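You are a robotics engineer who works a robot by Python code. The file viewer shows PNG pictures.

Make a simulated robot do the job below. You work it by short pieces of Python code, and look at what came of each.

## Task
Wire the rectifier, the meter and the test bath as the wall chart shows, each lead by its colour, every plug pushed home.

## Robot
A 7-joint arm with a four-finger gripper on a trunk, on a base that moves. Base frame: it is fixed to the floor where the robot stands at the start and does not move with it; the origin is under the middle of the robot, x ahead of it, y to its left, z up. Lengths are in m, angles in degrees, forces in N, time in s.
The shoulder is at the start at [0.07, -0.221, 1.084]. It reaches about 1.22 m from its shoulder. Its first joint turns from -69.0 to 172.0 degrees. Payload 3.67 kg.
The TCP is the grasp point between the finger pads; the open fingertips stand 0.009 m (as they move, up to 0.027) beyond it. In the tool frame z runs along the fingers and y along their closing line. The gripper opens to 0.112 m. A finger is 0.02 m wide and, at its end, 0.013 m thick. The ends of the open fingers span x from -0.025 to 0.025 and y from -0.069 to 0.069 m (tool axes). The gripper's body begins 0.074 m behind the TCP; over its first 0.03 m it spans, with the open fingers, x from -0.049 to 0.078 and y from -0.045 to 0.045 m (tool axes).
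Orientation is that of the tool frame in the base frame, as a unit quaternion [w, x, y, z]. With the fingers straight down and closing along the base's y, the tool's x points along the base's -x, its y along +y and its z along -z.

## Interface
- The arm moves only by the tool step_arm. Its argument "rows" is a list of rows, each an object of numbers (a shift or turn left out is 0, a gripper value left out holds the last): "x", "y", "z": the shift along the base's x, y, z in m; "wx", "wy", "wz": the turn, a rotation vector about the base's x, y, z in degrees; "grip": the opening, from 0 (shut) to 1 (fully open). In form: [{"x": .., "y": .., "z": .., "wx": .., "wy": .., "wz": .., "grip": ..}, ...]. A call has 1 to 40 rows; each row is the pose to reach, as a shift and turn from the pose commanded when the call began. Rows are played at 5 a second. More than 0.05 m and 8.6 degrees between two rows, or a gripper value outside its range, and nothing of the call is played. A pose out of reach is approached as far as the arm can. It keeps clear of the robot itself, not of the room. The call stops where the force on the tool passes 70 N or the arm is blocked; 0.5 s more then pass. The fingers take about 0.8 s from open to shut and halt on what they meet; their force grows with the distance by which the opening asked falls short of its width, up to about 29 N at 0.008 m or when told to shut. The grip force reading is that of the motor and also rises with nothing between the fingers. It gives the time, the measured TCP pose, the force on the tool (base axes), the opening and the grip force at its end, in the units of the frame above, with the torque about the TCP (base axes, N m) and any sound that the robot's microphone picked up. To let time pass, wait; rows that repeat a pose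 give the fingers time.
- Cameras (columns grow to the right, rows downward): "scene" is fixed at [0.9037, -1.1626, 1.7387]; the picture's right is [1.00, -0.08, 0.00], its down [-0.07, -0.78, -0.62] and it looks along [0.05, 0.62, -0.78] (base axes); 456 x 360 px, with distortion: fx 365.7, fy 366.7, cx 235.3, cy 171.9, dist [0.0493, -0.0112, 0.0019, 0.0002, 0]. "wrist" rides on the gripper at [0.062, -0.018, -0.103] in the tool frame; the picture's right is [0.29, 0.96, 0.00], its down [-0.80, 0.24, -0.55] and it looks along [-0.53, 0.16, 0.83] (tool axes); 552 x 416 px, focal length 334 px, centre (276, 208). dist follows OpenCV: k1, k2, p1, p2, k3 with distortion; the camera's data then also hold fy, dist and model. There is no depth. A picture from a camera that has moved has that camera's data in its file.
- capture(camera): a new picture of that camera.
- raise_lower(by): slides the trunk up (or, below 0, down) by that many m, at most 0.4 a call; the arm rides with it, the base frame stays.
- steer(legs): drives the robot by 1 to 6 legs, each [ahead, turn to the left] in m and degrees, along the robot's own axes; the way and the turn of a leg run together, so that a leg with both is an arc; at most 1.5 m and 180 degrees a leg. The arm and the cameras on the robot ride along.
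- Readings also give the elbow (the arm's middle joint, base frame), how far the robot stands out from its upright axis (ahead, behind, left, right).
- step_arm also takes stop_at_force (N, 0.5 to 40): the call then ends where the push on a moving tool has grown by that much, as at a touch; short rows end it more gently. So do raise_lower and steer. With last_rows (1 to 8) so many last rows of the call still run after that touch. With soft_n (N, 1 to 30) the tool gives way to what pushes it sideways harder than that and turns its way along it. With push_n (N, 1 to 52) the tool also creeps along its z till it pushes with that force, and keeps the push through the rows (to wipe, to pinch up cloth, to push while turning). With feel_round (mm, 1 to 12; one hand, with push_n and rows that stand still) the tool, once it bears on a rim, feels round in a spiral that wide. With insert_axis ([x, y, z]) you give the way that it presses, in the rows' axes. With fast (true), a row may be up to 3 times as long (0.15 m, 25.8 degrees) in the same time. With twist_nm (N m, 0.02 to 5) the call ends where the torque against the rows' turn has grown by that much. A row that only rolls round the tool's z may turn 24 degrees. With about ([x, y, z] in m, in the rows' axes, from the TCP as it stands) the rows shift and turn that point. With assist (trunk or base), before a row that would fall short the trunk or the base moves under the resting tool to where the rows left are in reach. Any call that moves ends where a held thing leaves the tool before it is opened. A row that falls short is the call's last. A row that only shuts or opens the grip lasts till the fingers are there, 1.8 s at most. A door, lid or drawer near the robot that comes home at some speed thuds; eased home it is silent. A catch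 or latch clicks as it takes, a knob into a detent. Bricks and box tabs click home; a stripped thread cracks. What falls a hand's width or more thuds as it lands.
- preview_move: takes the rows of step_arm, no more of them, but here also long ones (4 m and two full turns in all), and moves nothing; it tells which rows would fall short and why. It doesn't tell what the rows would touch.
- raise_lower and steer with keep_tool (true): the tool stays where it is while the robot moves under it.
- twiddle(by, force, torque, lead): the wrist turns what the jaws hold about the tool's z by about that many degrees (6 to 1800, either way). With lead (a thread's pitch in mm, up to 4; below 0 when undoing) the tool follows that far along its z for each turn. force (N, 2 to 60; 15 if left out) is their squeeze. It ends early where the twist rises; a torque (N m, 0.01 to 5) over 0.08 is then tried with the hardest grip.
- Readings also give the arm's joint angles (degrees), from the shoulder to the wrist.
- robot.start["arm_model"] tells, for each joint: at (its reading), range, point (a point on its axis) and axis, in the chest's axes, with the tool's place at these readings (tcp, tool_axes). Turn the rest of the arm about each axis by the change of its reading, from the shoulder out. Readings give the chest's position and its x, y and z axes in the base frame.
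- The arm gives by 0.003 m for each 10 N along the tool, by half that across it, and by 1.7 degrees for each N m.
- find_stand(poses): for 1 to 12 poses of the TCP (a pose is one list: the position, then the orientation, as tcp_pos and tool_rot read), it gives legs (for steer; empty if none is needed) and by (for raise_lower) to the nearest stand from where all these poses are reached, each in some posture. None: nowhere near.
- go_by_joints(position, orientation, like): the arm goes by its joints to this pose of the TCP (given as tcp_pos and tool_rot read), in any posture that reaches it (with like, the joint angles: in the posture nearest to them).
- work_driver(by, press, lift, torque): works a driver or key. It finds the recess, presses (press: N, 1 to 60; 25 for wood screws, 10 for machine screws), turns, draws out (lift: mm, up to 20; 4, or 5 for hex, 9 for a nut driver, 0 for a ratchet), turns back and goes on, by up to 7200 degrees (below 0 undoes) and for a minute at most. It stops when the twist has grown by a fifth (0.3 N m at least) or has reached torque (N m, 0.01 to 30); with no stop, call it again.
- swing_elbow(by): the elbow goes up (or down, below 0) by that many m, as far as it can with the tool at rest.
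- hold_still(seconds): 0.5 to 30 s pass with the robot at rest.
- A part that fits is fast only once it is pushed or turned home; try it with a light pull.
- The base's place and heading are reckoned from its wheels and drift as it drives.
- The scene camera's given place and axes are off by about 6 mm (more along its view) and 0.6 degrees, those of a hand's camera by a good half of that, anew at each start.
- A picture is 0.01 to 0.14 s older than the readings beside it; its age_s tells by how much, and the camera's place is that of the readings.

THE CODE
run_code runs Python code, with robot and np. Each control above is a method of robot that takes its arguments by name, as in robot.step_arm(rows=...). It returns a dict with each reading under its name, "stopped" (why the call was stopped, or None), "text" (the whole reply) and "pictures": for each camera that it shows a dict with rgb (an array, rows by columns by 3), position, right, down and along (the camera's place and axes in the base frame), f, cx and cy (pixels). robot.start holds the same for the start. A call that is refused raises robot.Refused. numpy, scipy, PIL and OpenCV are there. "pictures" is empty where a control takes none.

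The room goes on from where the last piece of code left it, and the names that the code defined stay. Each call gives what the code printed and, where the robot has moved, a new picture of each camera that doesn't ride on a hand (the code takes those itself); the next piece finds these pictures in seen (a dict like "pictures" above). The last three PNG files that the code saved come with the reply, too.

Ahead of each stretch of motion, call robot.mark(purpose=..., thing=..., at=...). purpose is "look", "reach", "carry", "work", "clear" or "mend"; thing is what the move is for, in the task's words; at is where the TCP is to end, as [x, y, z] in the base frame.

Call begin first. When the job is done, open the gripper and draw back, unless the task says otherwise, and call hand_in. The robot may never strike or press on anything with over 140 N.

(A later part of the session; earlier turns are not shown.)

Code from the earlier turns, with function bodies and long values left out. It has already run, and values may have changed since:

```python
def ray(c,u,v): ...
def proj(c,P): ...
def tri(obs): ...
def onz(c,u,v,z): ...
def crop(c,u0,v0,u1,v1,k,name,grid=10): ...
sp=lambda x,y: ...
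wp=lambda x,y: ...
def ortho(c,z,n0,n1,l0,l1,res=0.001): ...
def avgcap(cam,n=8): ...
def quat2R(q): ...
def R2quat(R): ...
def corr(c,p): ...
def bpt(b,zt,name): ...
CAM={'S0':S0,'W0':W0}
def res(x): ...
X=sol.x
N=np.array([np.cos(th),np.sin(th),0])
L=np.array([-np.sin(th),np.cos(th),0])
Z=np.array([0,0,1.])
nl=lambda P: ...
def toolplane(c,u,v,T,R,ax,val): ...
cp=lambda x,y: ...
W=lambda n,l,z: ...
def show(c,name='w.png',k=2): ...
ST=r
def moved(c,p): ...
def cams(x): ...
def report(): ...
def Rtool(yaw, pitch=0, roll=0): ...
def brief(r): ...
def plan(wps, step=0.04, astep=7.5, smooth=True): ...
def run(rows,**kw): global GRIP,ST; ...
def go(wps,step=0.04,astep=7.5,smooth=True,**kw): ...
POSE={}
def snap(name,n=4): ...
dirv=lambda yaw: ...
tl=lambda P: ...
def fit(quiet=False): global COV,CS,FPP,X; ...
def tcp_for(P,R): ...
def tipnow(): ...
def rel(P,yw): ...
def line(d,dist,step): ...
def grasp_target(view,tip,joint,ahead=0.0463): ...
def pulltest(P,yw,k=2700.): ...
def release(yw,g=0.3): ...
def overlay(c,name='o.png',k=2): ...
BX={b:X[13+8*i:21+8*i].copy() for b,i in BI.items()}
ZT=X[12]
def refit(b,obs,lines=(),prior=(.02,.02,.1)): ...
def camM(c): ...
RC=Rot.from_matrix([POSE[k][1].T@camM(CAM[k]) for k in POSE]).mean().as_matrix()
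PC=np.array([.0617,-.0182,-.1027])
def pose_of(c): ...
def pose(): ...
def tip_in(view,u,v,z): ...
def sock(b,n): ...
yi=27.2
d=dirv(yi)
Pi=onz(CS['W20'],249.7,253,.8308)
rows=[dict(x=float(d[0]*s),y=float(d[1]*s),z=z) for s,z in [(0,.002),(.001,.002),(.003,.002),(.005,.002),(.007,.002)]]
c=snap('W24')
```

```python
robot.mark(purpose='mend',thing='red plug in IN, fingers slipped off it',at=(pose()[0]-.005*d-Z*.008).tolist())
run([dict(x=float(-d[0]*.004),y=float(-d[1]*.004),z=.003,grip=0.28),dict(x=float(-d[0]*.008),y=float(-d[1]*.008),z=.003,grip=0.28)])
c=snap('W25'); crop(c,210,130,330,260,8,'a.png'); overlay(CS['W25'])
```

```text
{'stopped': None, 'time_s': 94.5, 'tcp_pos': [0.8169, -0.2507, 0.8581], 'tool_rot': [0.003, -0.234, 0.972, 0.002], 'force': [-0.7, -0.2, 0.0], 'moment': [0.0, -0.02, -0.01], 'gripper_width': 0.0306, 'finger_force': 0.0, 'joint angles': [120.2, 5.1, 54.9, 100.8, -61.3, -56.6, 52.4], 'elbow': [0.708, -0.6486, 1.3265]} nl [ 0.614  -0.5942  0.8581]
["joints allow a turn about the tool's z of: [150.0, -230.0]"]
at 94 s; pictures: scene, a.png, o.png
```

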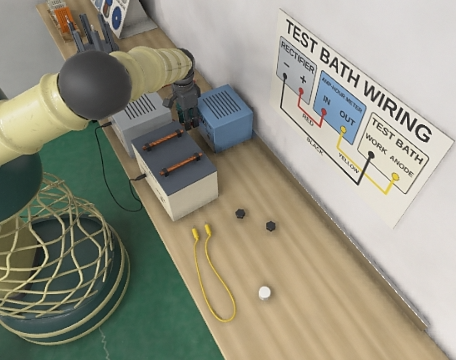

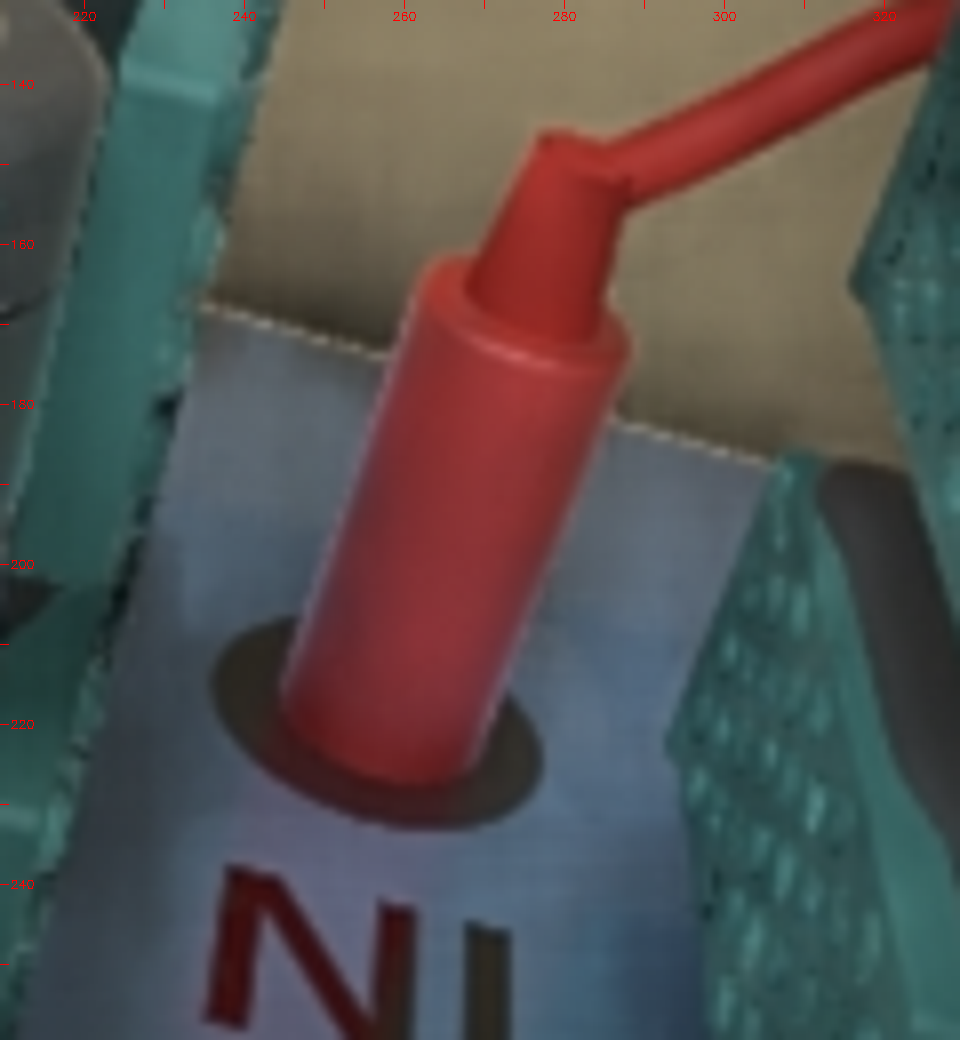

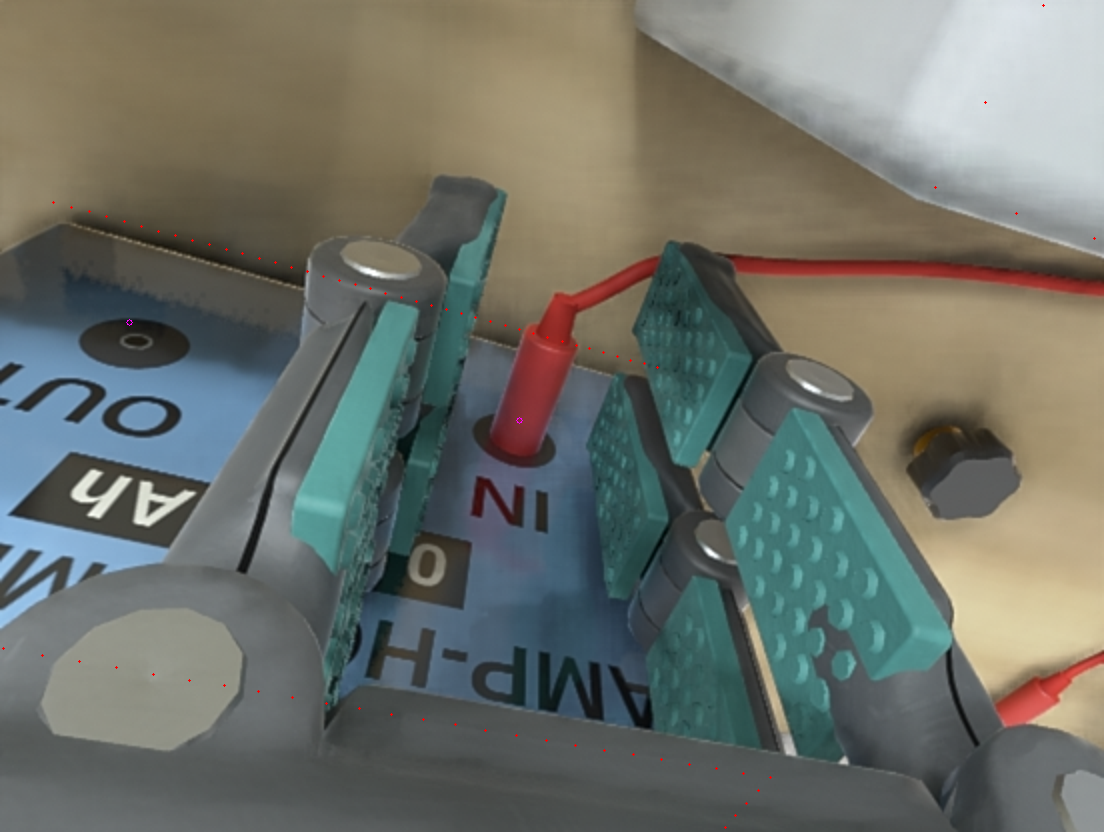

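```python
refit('meter',[('W25','sR',68,170.5),('W25','sL',256.7,219),('W25','bFR',31.5,110.5)],[('W25','bFL','bFR',150,142),('W25','bFL','bFR',300,185.5)])
Pi,yi=sock('meter','sL'); d=dirv(yi)
robot.mark(purpose='work',thing='red plug in IN, light pull',at=(pose()[0]-Z*.01).tolist())
run([dict(z=-.006,grip=.22),dict(z=-.0105,grip=.2),dict(z=-.0105,grip=0.0)])
print(rel(Pi,yi))
rows=line(-d,0.0018,0.001); rows+=rows[-1:]*2
run(rows); print(rel(Pi,yi),'pull',np.dot(ST['force'],d))
c=snap('W26'); crop(c,200,180,300,280,9,'a.png')
```

```text
meter moved [ 0.0247 -0.0023  0.    ] yaw 25.914025350821824 res [-2.7  0.1  3.2  1.6 -1.3 -1.1  0.6 -1.   0.2  0.2 -0.1]
    ('tFL', [0.646, -0.5531, 0.9063]) ('tFR', [0.6429, -0.7202, 0.9063]) ('tBL', [0.7953, -0.5559, 0.9063]) ('tBR', [0.7922, -0.723, 0.9063]) ('sL', [0.6452, -0.5941, 0.8302]) ('sR', [0.6436, -0.6791, 0.8302])
{'stopped': None, 'time_s': 95.6, 'tcp_pos': [0.8166, -0.2507, 0.8481], 'tool_rot': [0.002, -0.234, 0.972, 0.002], 'force': [-0.2, 0.6, 1.5], 'moment': [0.01, 0.06, 0.0], 'gripper_width': 0.0121, 'finger_force': 29.0, 'joint angles': [119.6, 4.8, 54.2, 100.8, -61.6, -55.7, 52.5], 'elbow': [0.7101, -0.6464, 1.322]} nl [ 0.6138 -0.5941  0.8481]
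["joints allow a turn about the tool's z of: [150.0, -230.0]"]
[ 0.0093  0.0018 -0.0047]
{'stopped': None, 'time_s': 96.5, 'tcp_pos': [0.8165, -0.2507, 0.848], 'tool_rot': [0.004, -0.233, 0.972, 0.003], 'force': [2.9, 2.5, 2.8], 'moment': [0.09, -0.06, -0.02], 'gripper_width': 0.0121, 'finger_force': 28.5, 'joint angles': [119.8, 4.8, 54.1, 101.0, -61.8, -55.4, 52.8], 'elbow': [0.7099, -0.6443, 1.3251]} nl [ 0.6137 -0.5941  0.848 ]
['mean force: [2.49, 2.16, 2.37]', "joints allow a turn about the tool's z of: [150.0, -230.0]"]
[ 0.0116  0.0007 -0.005 ] pull 3.7009623428004534
at 97 s; pictures: scene, a.png
```

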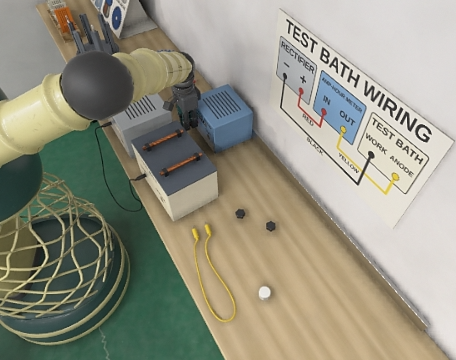

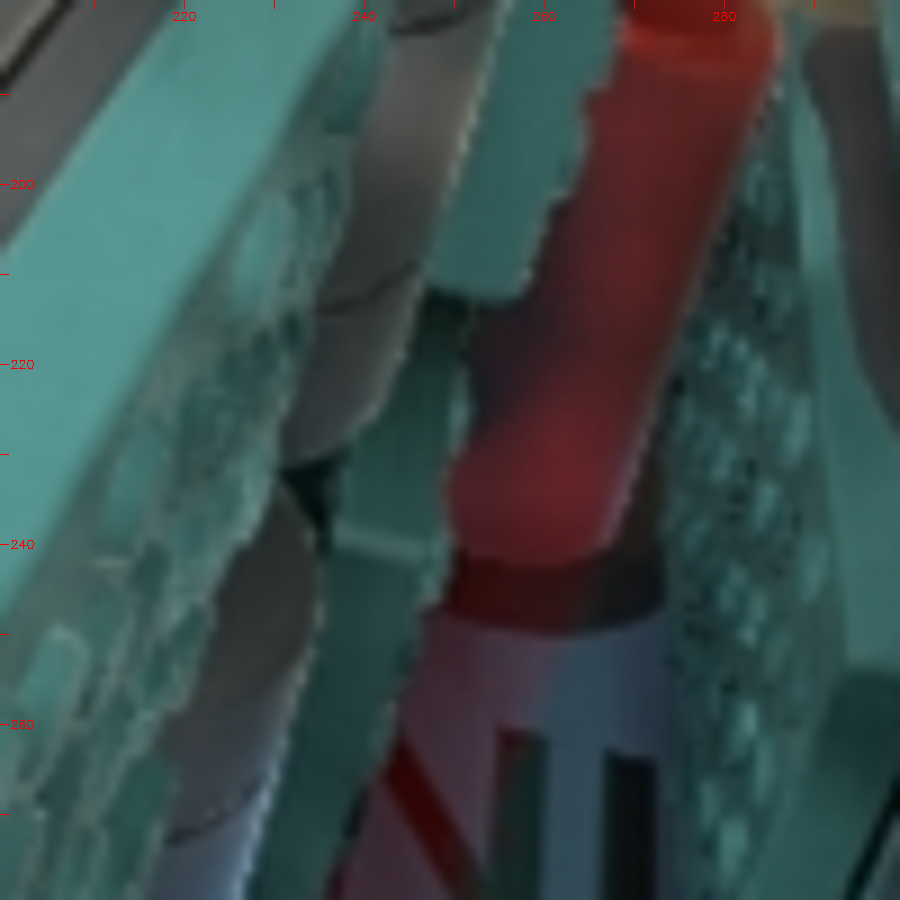

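```python
def pose(): return np.array(ST['tcp_pos']),quat2R(ST['tool_rot'])
def snap(name,n=4):
    c=avgcap('wrist',n); T,R=pose(); c['position']=T+R@PC; c['right'],c['down'],c['along']=(R@RC).T
    CAM[name]=c; POSE[name]=(T,R); CS[name]=corr(c,X[6:12]); return c
a=onz(CS['W24'],489,369,.79); b=onz(CS['W24'],540,332.5,.79); yaw=np.degrees(np.arctan2(*(a-b)[[1,0]])); print(nl(a),nl(b),yaw)
g=b+0.003*dirv(yaw); g[2]=0.865; print(nl(g))
robot.mark(purpose='clear',thing='red plug in IN',at=W(.605,-.58,.885).tolist())
release(yi,.28)
wps=[(W(.606,-.594,.882),None,None),(W(.604,-.47,.89),None,None),(g+Z*.022-.02*N,Rtool(yaw),None),(g,None,None)]
rows=plan(wps,step=.025); print(len(rows),robot.preview_move(rows=rows)['text'])
robot.mark(purpose='reach',thing='second plug of the red lead',at=[float(g[0]),float(g[1]),0.8105])
go(wps,step=.025)
c=snap('W27'); show(c); crop(c,220,90,330,220,8,'a.png')
```

```text
[ 0.7795 -0.3468  0.79  ] [ 0.7231 -0.34    0.79  ] 20.093533452233487
[ 0.7261 -0.3403  0.865 ]
{'stopped': None, 'time_s': 97.7, 'tcp_pos': [0.816, -0.2517, 0.8481], 'tool_rot': [0.003, -0.233, 0.972, 0.004], 'force': [0.0, -0.8, 0.1], 'moment': [0.0, 0.04, -0.03], 'gripper_width': 0.0308, 'finger_force': 0.2, 'joint angles': [119.7, 4.9, 54.1, 101.0, -61.7, -55.4, 52.6], 'elbow': [0.7095, -0.6488, 1.3246]} nl [ 0.6128 -0.5947  0.8481]
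["joints allow a turn about the tool's z of: [150.0, -230.0]"]
17 every row is in reach
{'stopped': None, 'time_s': 101.6, 'tcp_pos': [0.8026, 0.0266, 0.8641], 'tool_rot': [-0.002, -0.177, 0.984, -0.003], 'force': [-1.1, -0.3, 0.1], 'moment': [-0.02, 0.02, 0.03], 'gripper_width': 0.0315, 'finger_force': 0.1, 'joint angles': [111.2, -21.6, 63.2, 66.5, -55.8, -69.3, 58.3], 'elbow': [0.6845, -0.4141, 1.2418]} nl [ 0.7272 -0.3407  0.8641]
["joints allow a turn about the tool's z of: [0.0, -230.0]"]
at 102 s; pictures: scene, w.png, a.png
```

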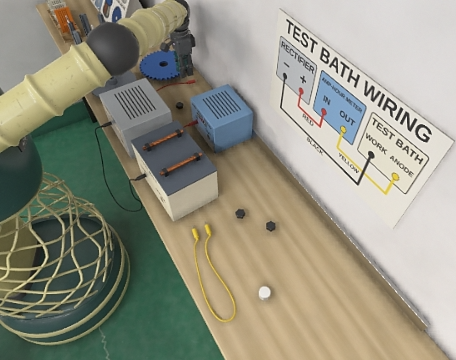

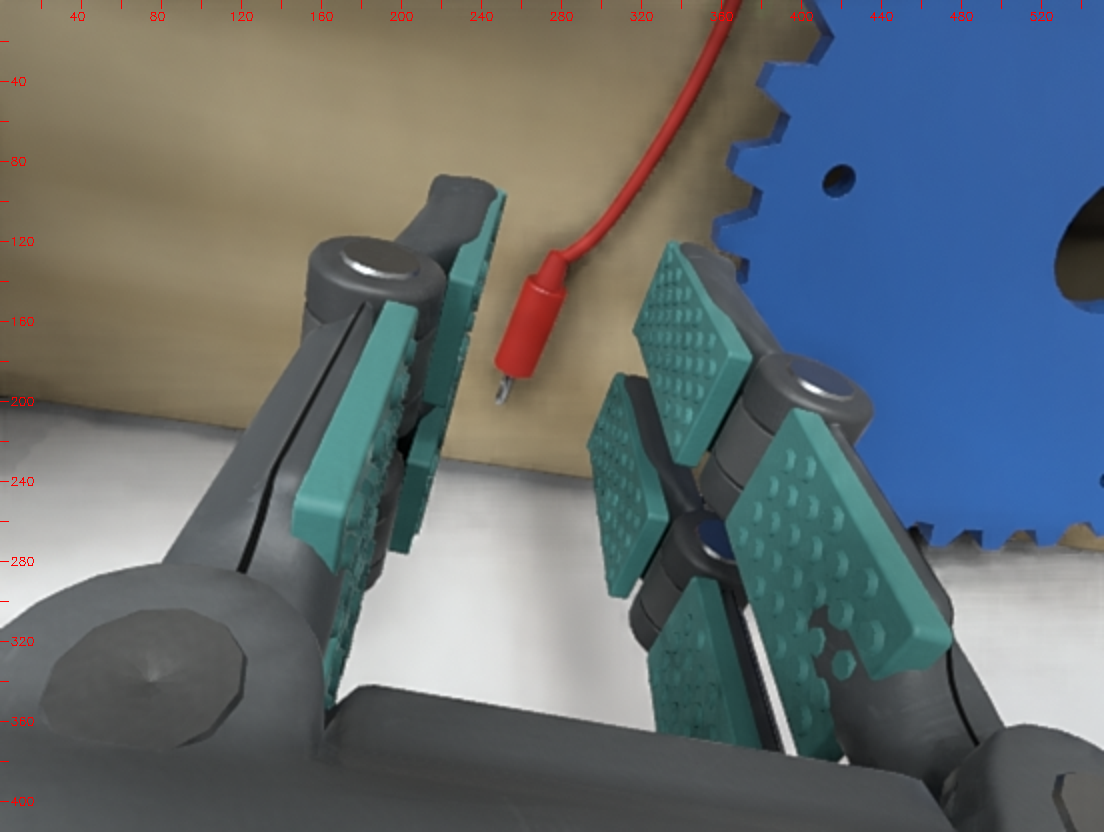

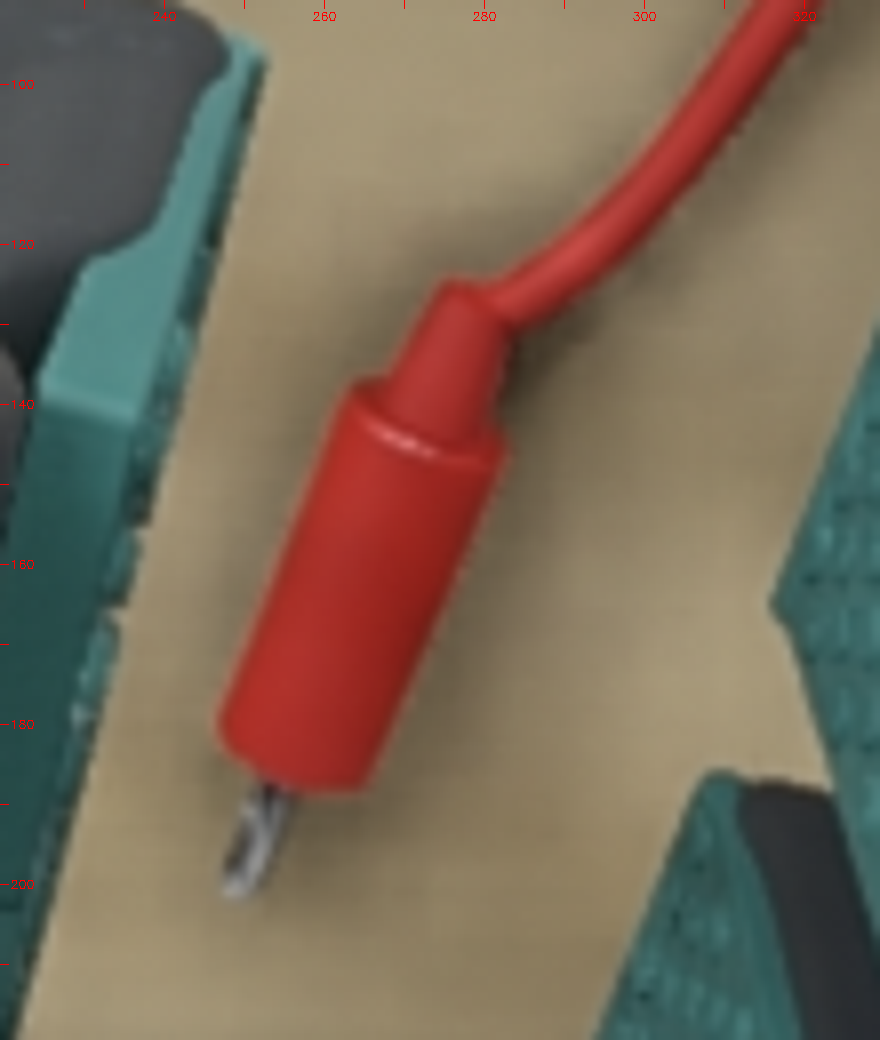

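```python
g,yaw=grasp_target('W27',(248.6,201.3),(278.8,128),ahead=0.0485); g[2]=0.8097
go([(g+Z*.014,Rtool(yaw),None),(g,None,None)],step=.012,stop_at_force=4)
run([dict(grip=0.0)])
c=snap('W28'); show(c); crop(c,200,200,300,300,9,'a.png')
S=avgcap('scene',4); crop(S,110,50,230,160,9,'c.png')
```

```text
len 0.05011580795744582 yaw 15.540213294777496 g [0.804  0.029  0.8115] [ 0.7296 -0.3392  0.8115]
{'stopped': None, 'time_s': 104.2, 'tcp_pos': [0.8035, 0.0295, 0.8086], 'tool_rot': [-0.001, -0.137, 0.991, 0.002], 'force': [0.3, 0.4, -1.2], 'moment': [0.0, -0.02, 0.01], 'gripper_width': 0.0315, 'finger_force': 0.1, 'joint angles': [106.1, -21.8, 62.5, 66.1, -60.6, -67.1, 64.6], 'elbow': [0.6953, -0.4095, 1.1964]} nl [ 0.7293 -0.3385  0.8086]
["joints allow a turn about the tool's z of: [10.0, -240.0]"]
{'stopped': None, 'time_s': 104.8, 'tcp_pos': [0.803, 0.0292, 0.8101], 'tool_rot': [-0.001, -0.137, 0.991, 0.003], 'force': [-0.7, 0.8, -0.2], 'moment': [0.03, 0.04, 0.05], 'gripper_width': 0.0125, 'finger_force': 28.4, 'joint angles': [106.2, -21.8, 62.5, 66.1, -60.5, -67.2, 64.5], 'elbow': [0.6958, -0.4112, 1.1964]} nl [ 0.7287 -0.3385  0.8101]
['mean force: [-0.33, 0.22, 0.12]', "joints allow a turn about the tool's z of: [10.0, -240.0]"]
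at 105 s; pictures: scene, w.png, a.png, c.png
```

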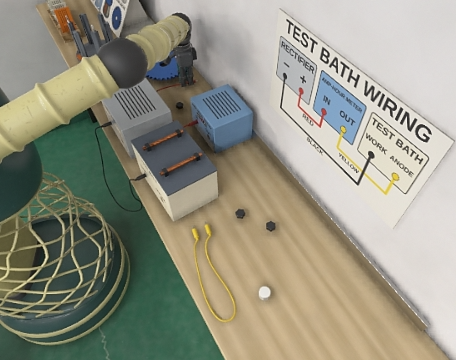

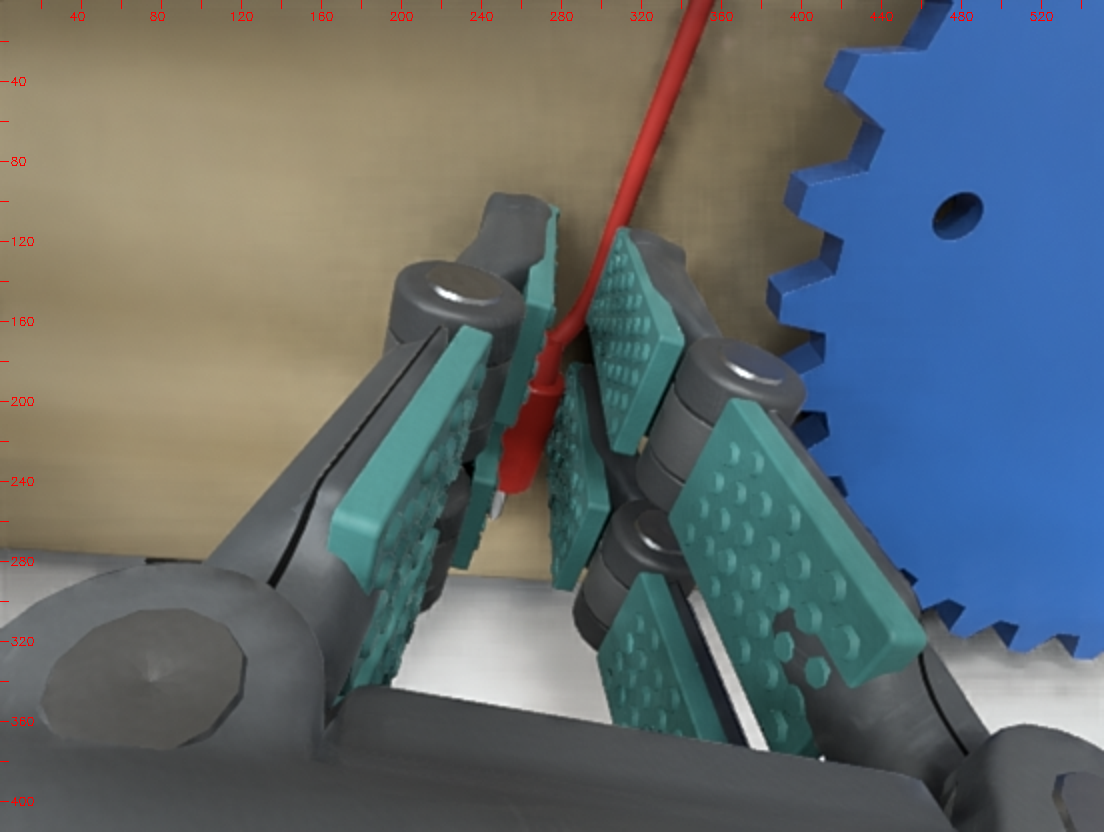

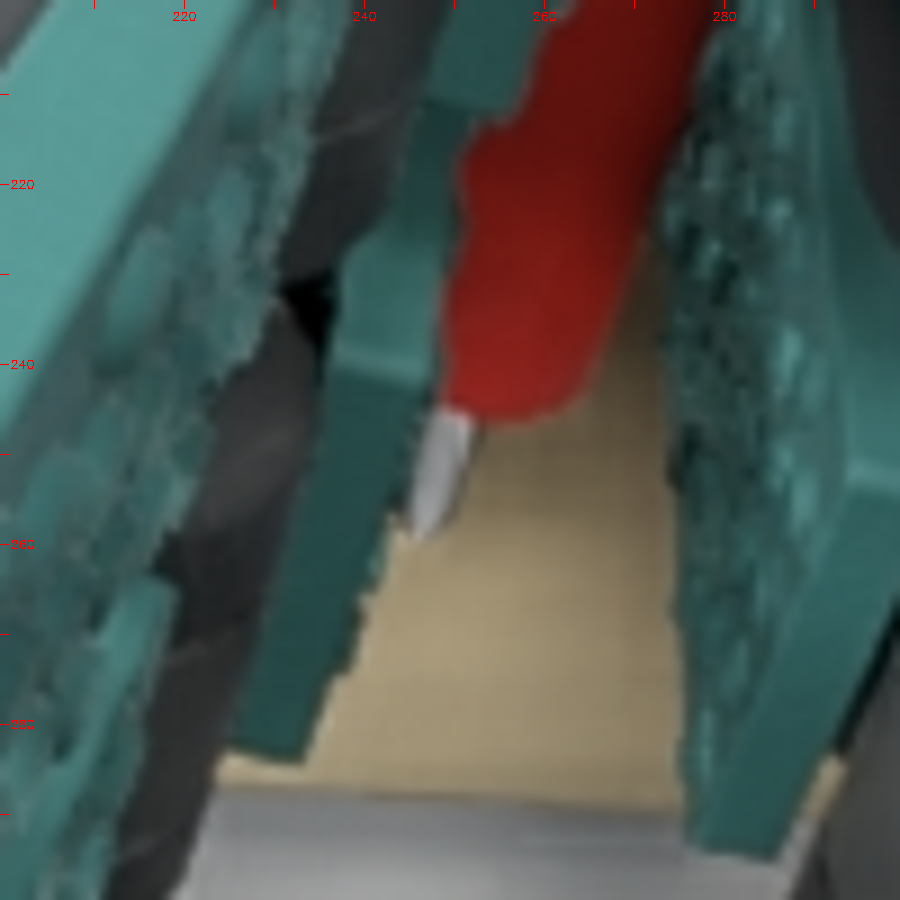

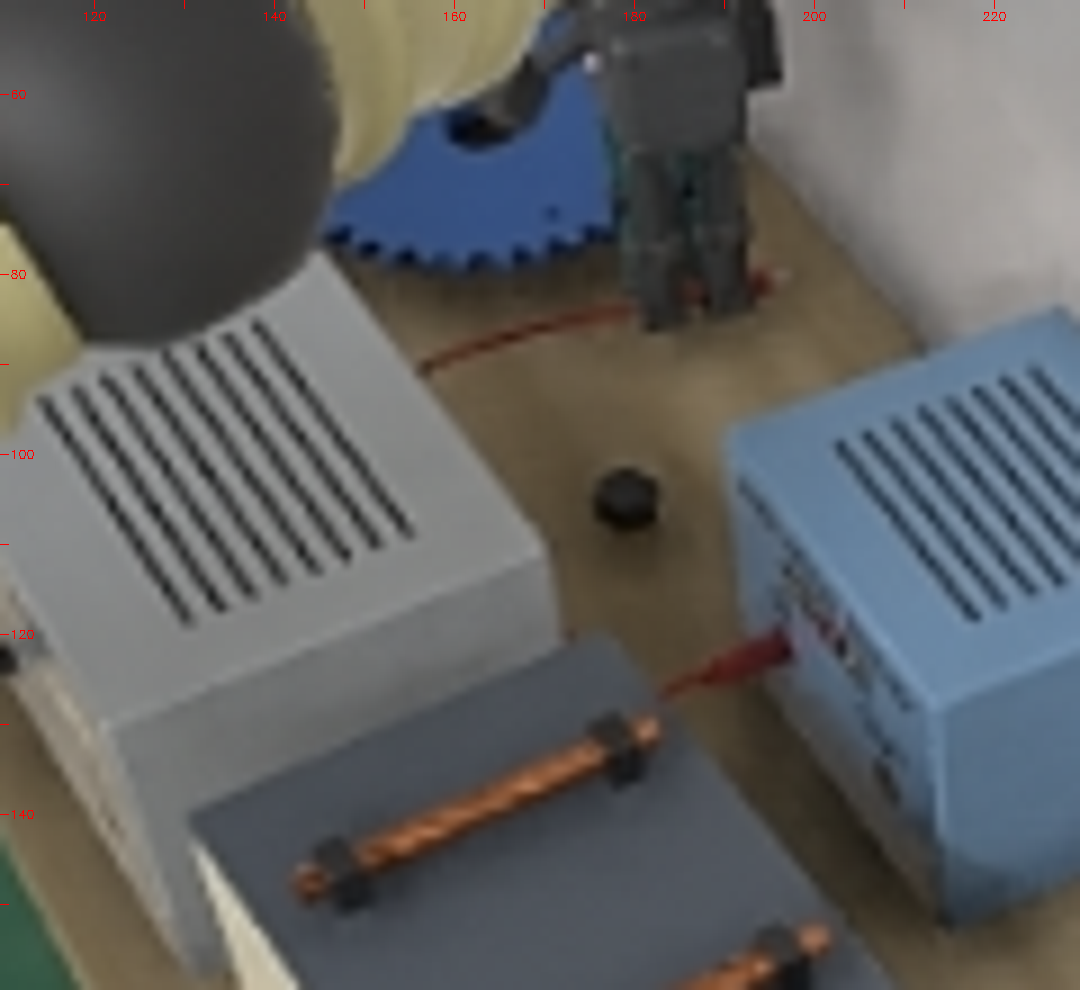

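```python
TIP=tip_in('W28',246.2,259.3,.0197); print(TIP)
def sock(b,n):
    P=bpt(BX[b],ZT,n); P[2]=0.8315; return P,np.degrees(BX[b][2])
Pp,yp=sock('rect','sR'); d=dirv(yp); Rg=Rtool(yp,1)
pre=tcp_for(Pp-0.015*d,Rg)+Z*.002
wps=[(W(.71,-.35,.93),None,None),(W(.63,-.57,1.08),Rg,None),(W(.50,-.628,1.06),None,None),(W(.328,-.62,.985),None,None),(W(.32,-.56,.88),None,None),(pre,None,None)]
rows=plan(wps,step=.038); print(len(rows),robot.preview_move(rows=rows)['text'])
robot.mark(purpose='carry',thing='red plug to the rectifier plus socket',at=tcp_for(Pp+0.014*d,Rg).tolist())
go(wps,step=.038); print(rel(Pp,yp))
c=snap('W29'); show(c); crop(c,200,220,300,320,9,'a.png'); print(proj(CS['W29'],bpt(BX['rect'],ZT,'sR')))
```

```text
[-0.0491  0.0011  0.0197]
26 every row is in reach
{'stopped': None, 'time_s': 110.4, 'tcp_pos': [0.5362, -0.3391, 0.8515], 'tool_rot': [0.011, -0.237, 0.971, 0.0], 'force': [0.6, 0.9, 0.8], 'moment': [-0.01, -0.05, -0.01], 'gripper_width': 0.0125, 'finger_force': 28.2, 'joint angles': [123.5, 10.6, 63.0, 139.0, -81.5, -53.6, 92.5], 'elbow': [0.6911, -0.6992, 1.3585]} nl [ 0.3238 -0.5456  0.8515]
["joints allow a turn about the tool's z of: [120.0, -260.0]"]
[-0.0147  0.0005  0.0013]
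[239.1315 274.912 ]
at 110 s; pictures: scene, w.png, a.png
```

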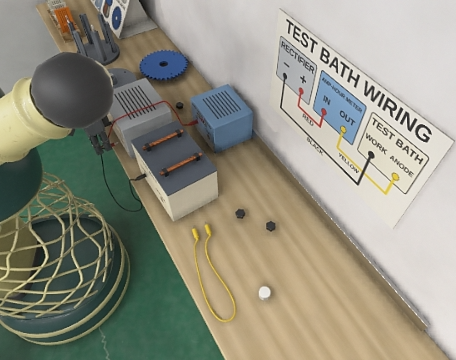

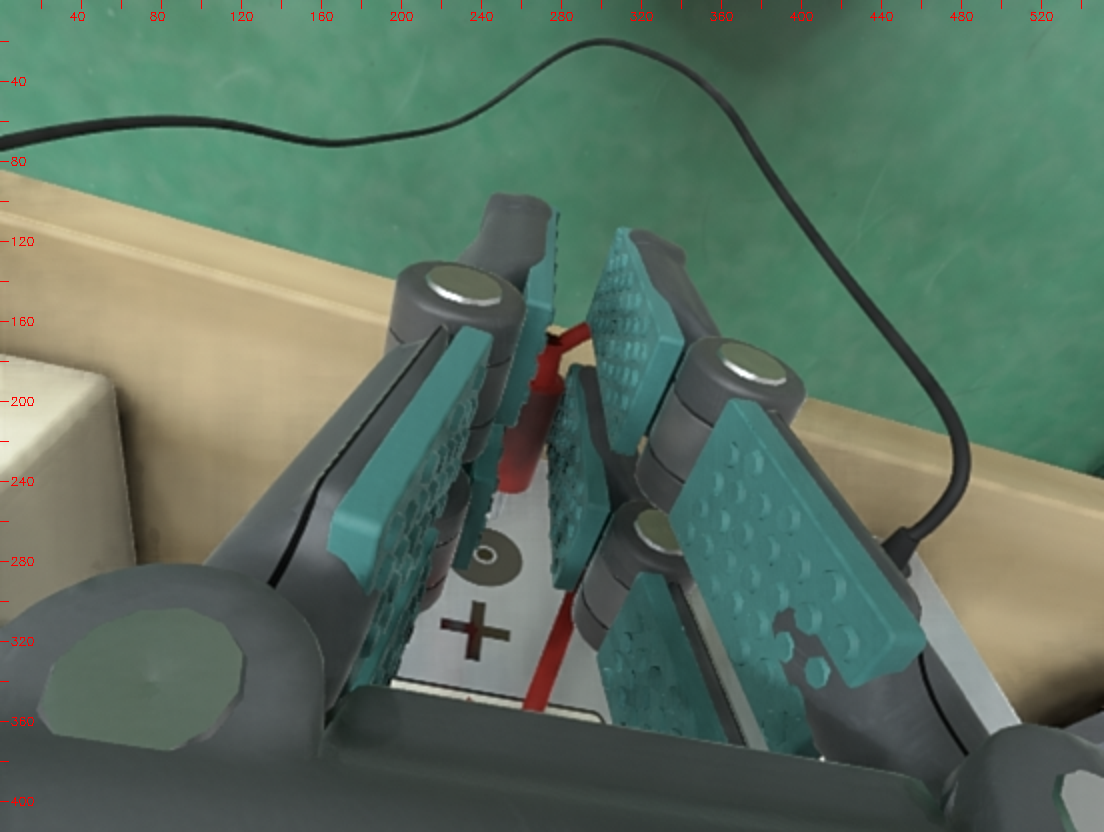

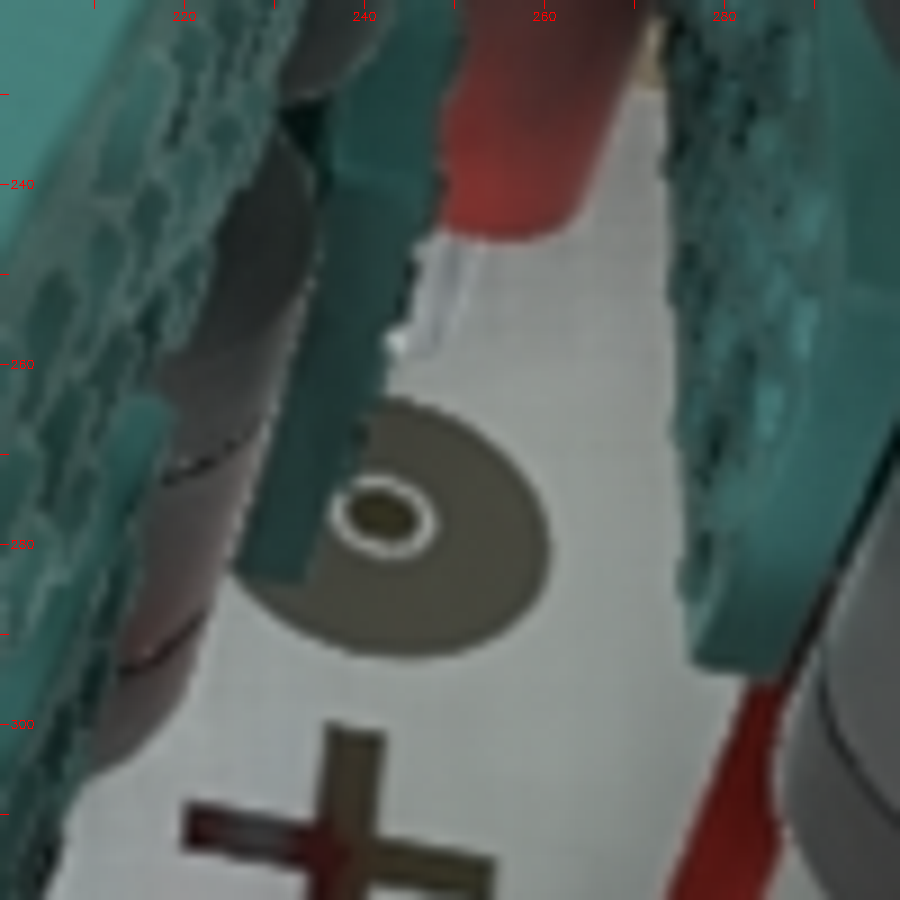

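```python
Pp=onz(CS['W29'],242.2,276.8,.8315); print(nl(Pp))
robot.mark(purpose='work',thing='red plug into the rectifier plus socket',at=tcp_for(Pp+0.014*d,Rg).tolist())
go([(tcp_for(Pp-0.007*d,Rg),Rg,None),(tcp_for(Pp+0.004*d,Rg),Rg,None)],step=.004,stop_at_force=6); print(rel(Pp,yp))
if rel(Pp,yp)[0]>0.001:
    run([dict(x=0.0)]*8,push_n=19,insert_axis=d.tolist(),soft_n=4); print(rel(Pp,yp))
c=snap('W30'); crop(c,200,200,300,300,9,'a.png')
```

```text
[ 0.3868 -0.5429  0.8315]
{'stopped': None, 'time_s': 112.0, 'tcp_pos': [0.5511, -0.3319, 0.8517], 'tool_rot': [0.005, -0.241, 0.97, 0.003], 'force': [-3.8, -0.6, 1.8], 'moment': [0.01, 0.04, 0.0], 'gripper_width': 0.0125, 'finger_force': 28.6, 'joint angles': [122.9, 10.7, 62.6, 136.9, -80.2, -53.6, 89.2], 'elbow': [0.6948, -0.6991, 1.35]} nl [ 0.3404 -0.5459  0.8517]
["joints allow a turn about the tool's z of: [120.0, -260.0]"]
[ 0.0028 -0.0011  0.0011]
{'stopped': None, 'time_s': 113.8, 'tcp_pos': [0.5602, -0.3259, 0.85], 'tool_rot': [0.005, -0.244, 0.97, 0.002], 'force': [-8.9, -2.8, 2.0], 'moment': [0.04, 0.08, 0.08], 'gripper_width': 0.0125, 'finger_force': 28.3, 'joint angles': [122.7, 10.6, 62.4, 135.3, -79.3, -53.7, 87.3], 'elbow': [0.6947, -0.695, 1.3506]} nl [ 0.3512 -0.5447  0.85  ]
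['mean force: [-7.07, -2.1, 3.15]', "joints allow a turn about the tool's z of: [120.0, -260.0]", 'heard: snap']
[ 0.0137  0.0002 -0.0007]
at 114 s; pictures: scene, a.png
```

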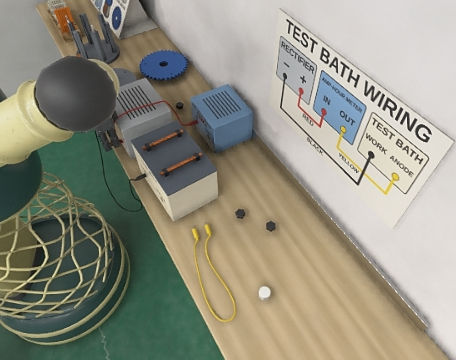

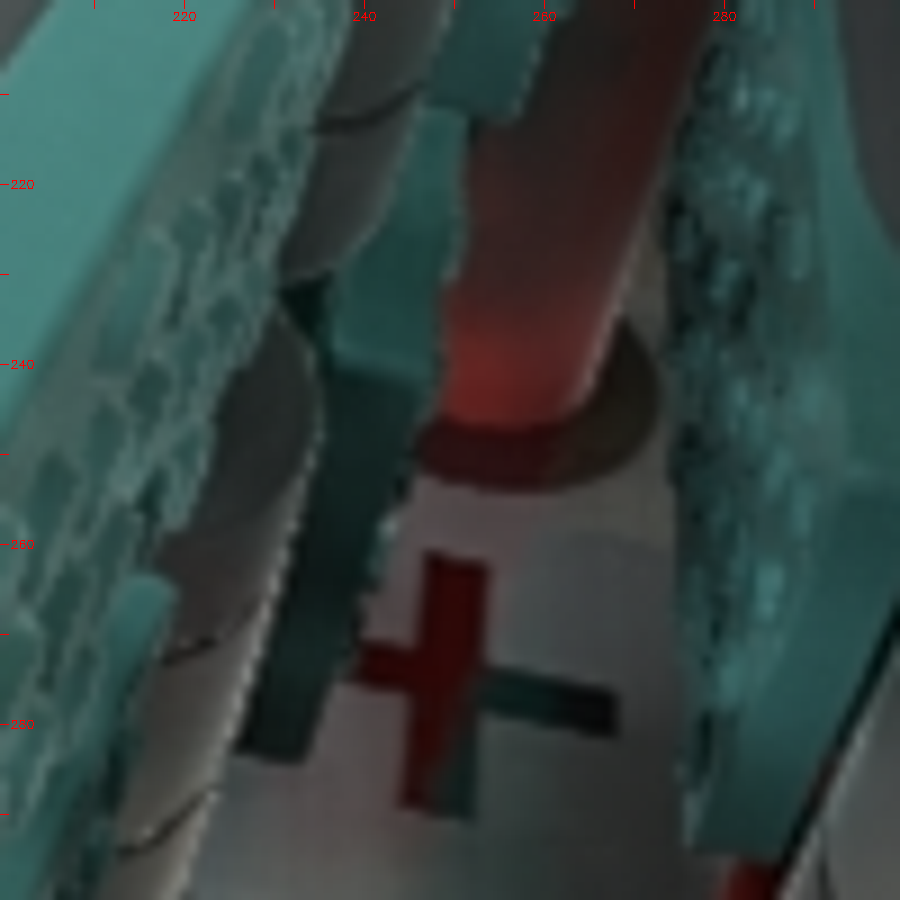

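```python
pulltest(Pp,yp,k=2400.)
c=snap('W31'); show(c)
S=avgcap('scene',6); crop(S,80,70,210,190,8,'c.png'); crop(S,180,210,290,330,8,'b.png')
```

```text
{'stopped': None, 'time_s': 114.9, 'tcp_pos': [0.5602, -0.3262, 0.8497], 'tool_rot': [0.006, -0.246, 0.969, 0.004], 'force': [1.9, 5.1, -0.4], 'moment': [0.14, -0.04, 0.19], 'gripper_width': 0.0125, 'finger_force': 29.0, 'joint angles': [122.9, 10.7, 62.3, 135.7, -79.9, -53.4, 87.6], 'elbow': [0.6929, -0.6985, 1.3484]} nl [ 0.3511 -0.545   0.8497]
['mean force: [2.67, 5.95, -0.45]', "joints allow a turn about the tool's z of: [120.0, -260.0]"]
[ 0.0136  0.0002 -0.0008] pull 4.06830907693842
at 115 s; pictures: scene, w.png, c.png, b.png
```

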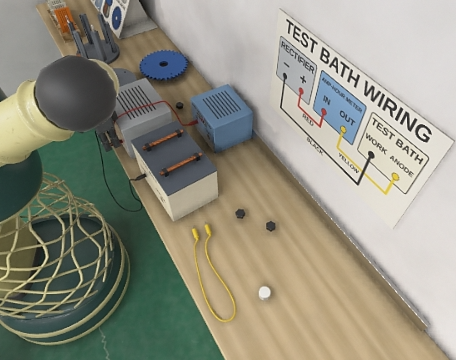

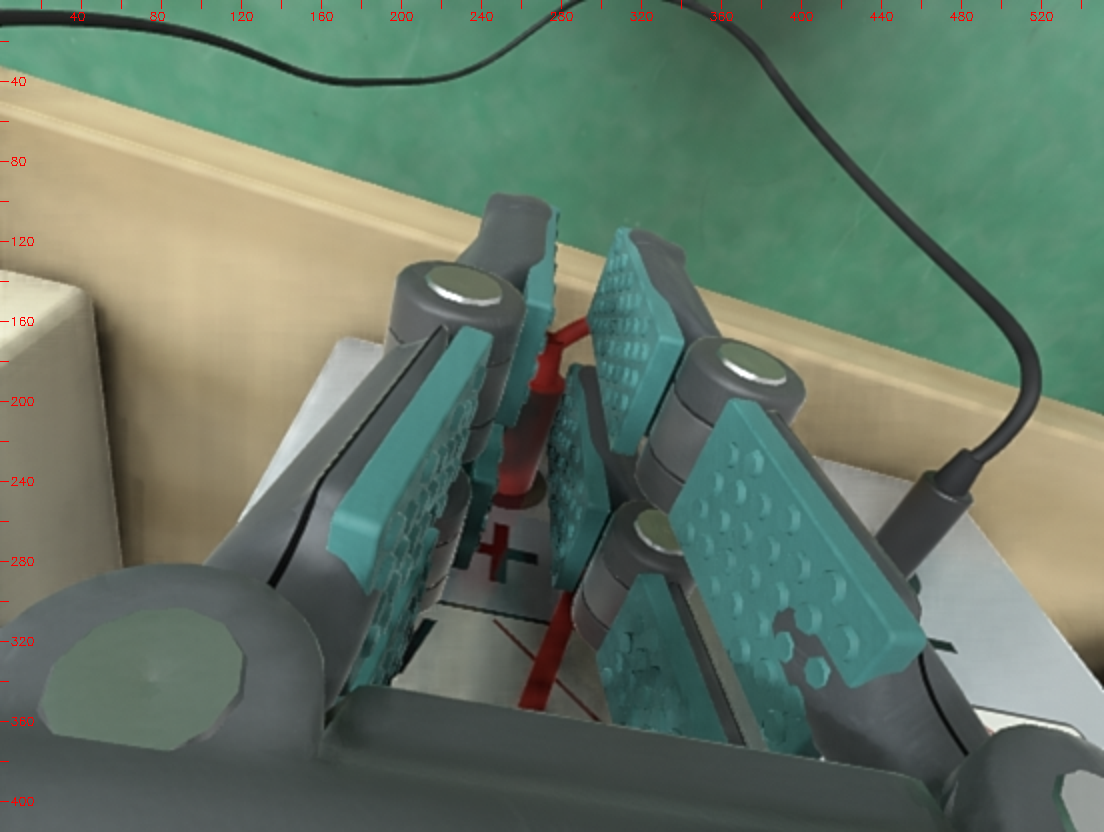

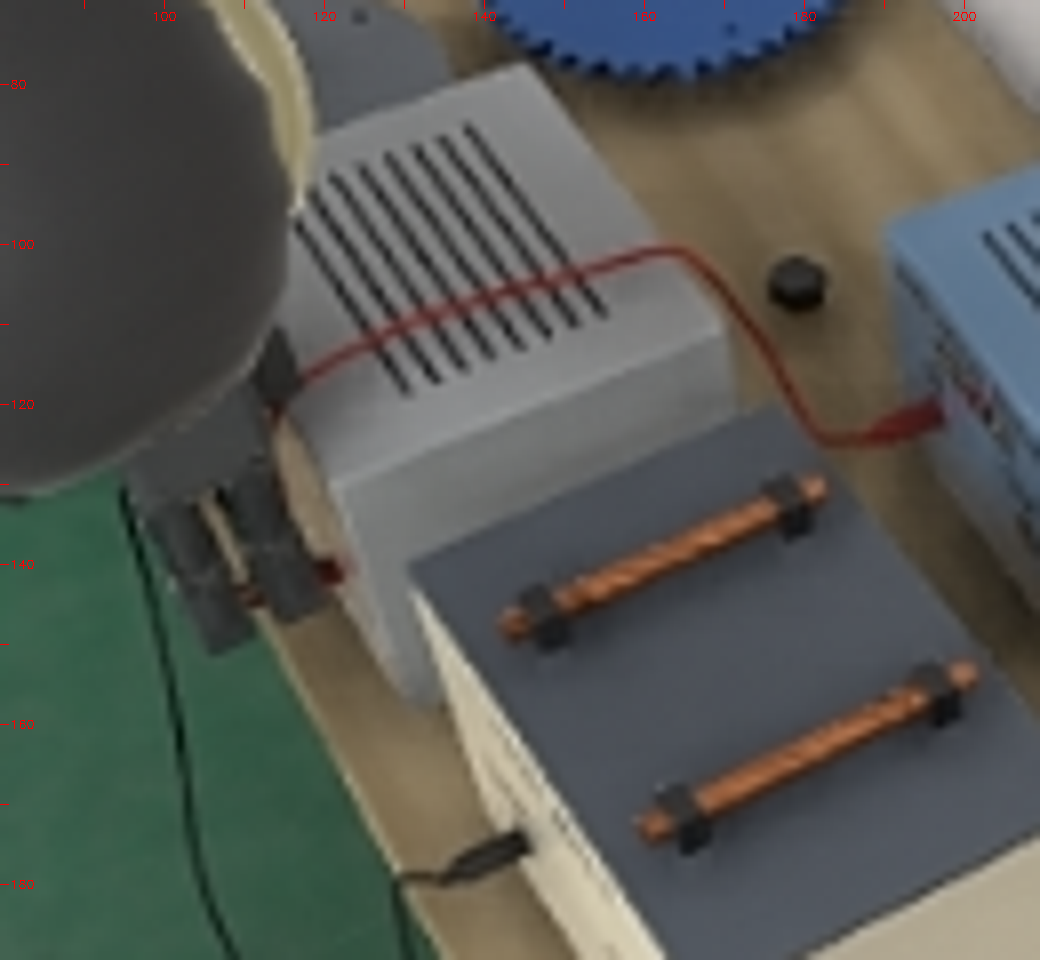

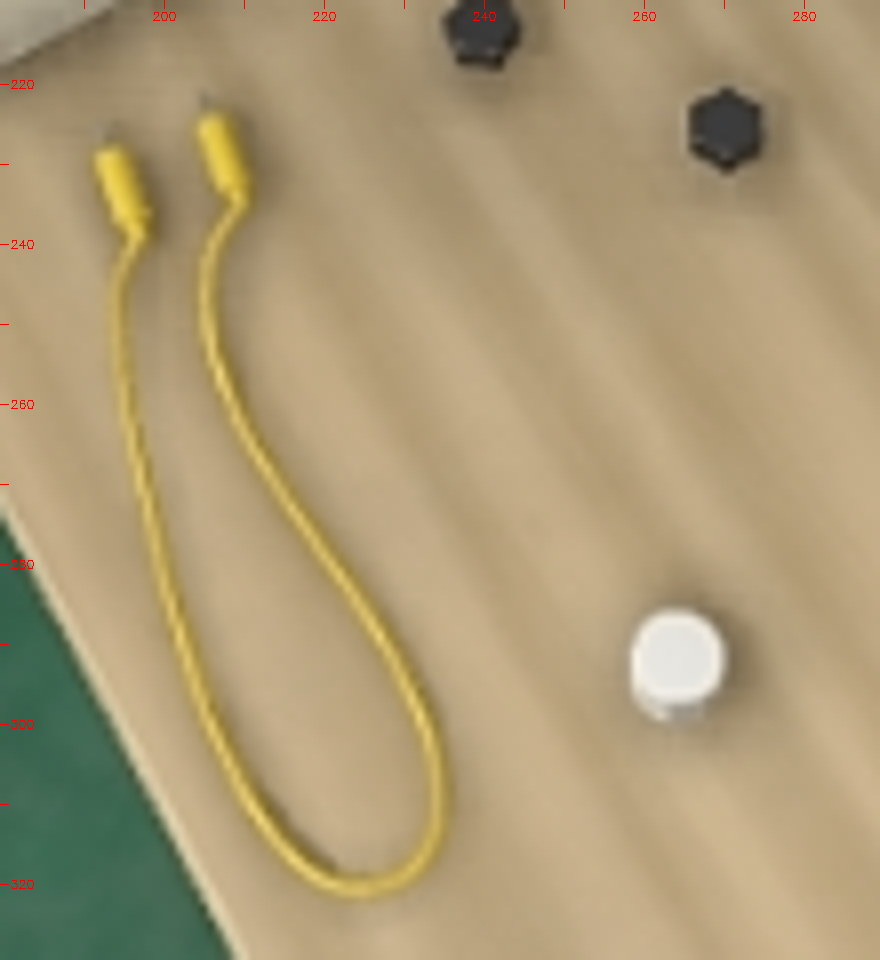

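```python
T,R=pose()
robot.mark(purpose='clear',thing='red plug in the rectifier plus socket',at=(T+Z*.1-.015*d).tolist())
sh=d*.001+dirv(yp+90)*.0005
run([dict(x=float(sh[0]),y=float(sh[1]),grip=0.2)]*2)
yaw=107.6; g=FPP['y1']-0.02*dirv(yaw); g[2]=0.865
wps=[(T+Z*.055-.004*d,None,None),(W(.33,-.58,.98),None,None),(W(.335,-.86,.99),Rtool(75),.28),(g+Z*.07-.01*L,Rtool(yaw),None),(g,None,None)]
rows=plan(wps,step=.038); print(len(rows),robot.preview_move(rows=rows)['text'])
robot.mark(purpose='reach',thing='first plug of the yellow lead',at=[float(g[0]),float(g[1]),0.81])
go(wps,step=.038)
c=snap('W32'); show(c); crop(c,220,90,330,220,8,'a.png')
```

```text
{'stopped': None, 'time_s': 115.6, 'tcp_pos': [0.5602, -0.328, 0.8501], 'tool_rot': [0.006, -0.246, 0.969, 0.004], 'force': [0.0, -0.2, 0.7], 'moment': [-0.05, 0.02, 0.02], 'gripper_width': 0.0219, 'finger_force': 0.0, 'joint angles': [122.9, 10.7, 62.3, 135.8, -80.0, -53.3, 87.7], 'elbow': [0.694, -0.7007, 1.3524]} nl [ 0.3502 -0.5466  0.8501]
["joints allow a turn about the tool's z of: [120.0, -260.0]"]
20 every row is in reach
{'stopped': None, 'time_s': 120.7, 'tcp_pos': [0.8343, -0.6692, 0.8676], 'tool_rot': [-0.003, 0.805, -0.593, -0.001], 'force': [0.6, 0.1, 0.1], 'moment': [0.03, -0.03, 0.0], 'gripper_width': 0.031, 'finger_force': 0.0, 'joint angles': [113.1, 56.1, 62.1, 116.8, -82.2, -76.6, -48.5], 'elbow': [0.5599, -1.0557, 1.1908]} nl [ 0.4396 -0.975   0.8676]
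["joints allow a turn about the tool's z of: [220.0, -120.0]"]
at 121 s; pictures: scene, w.png, a.png
```

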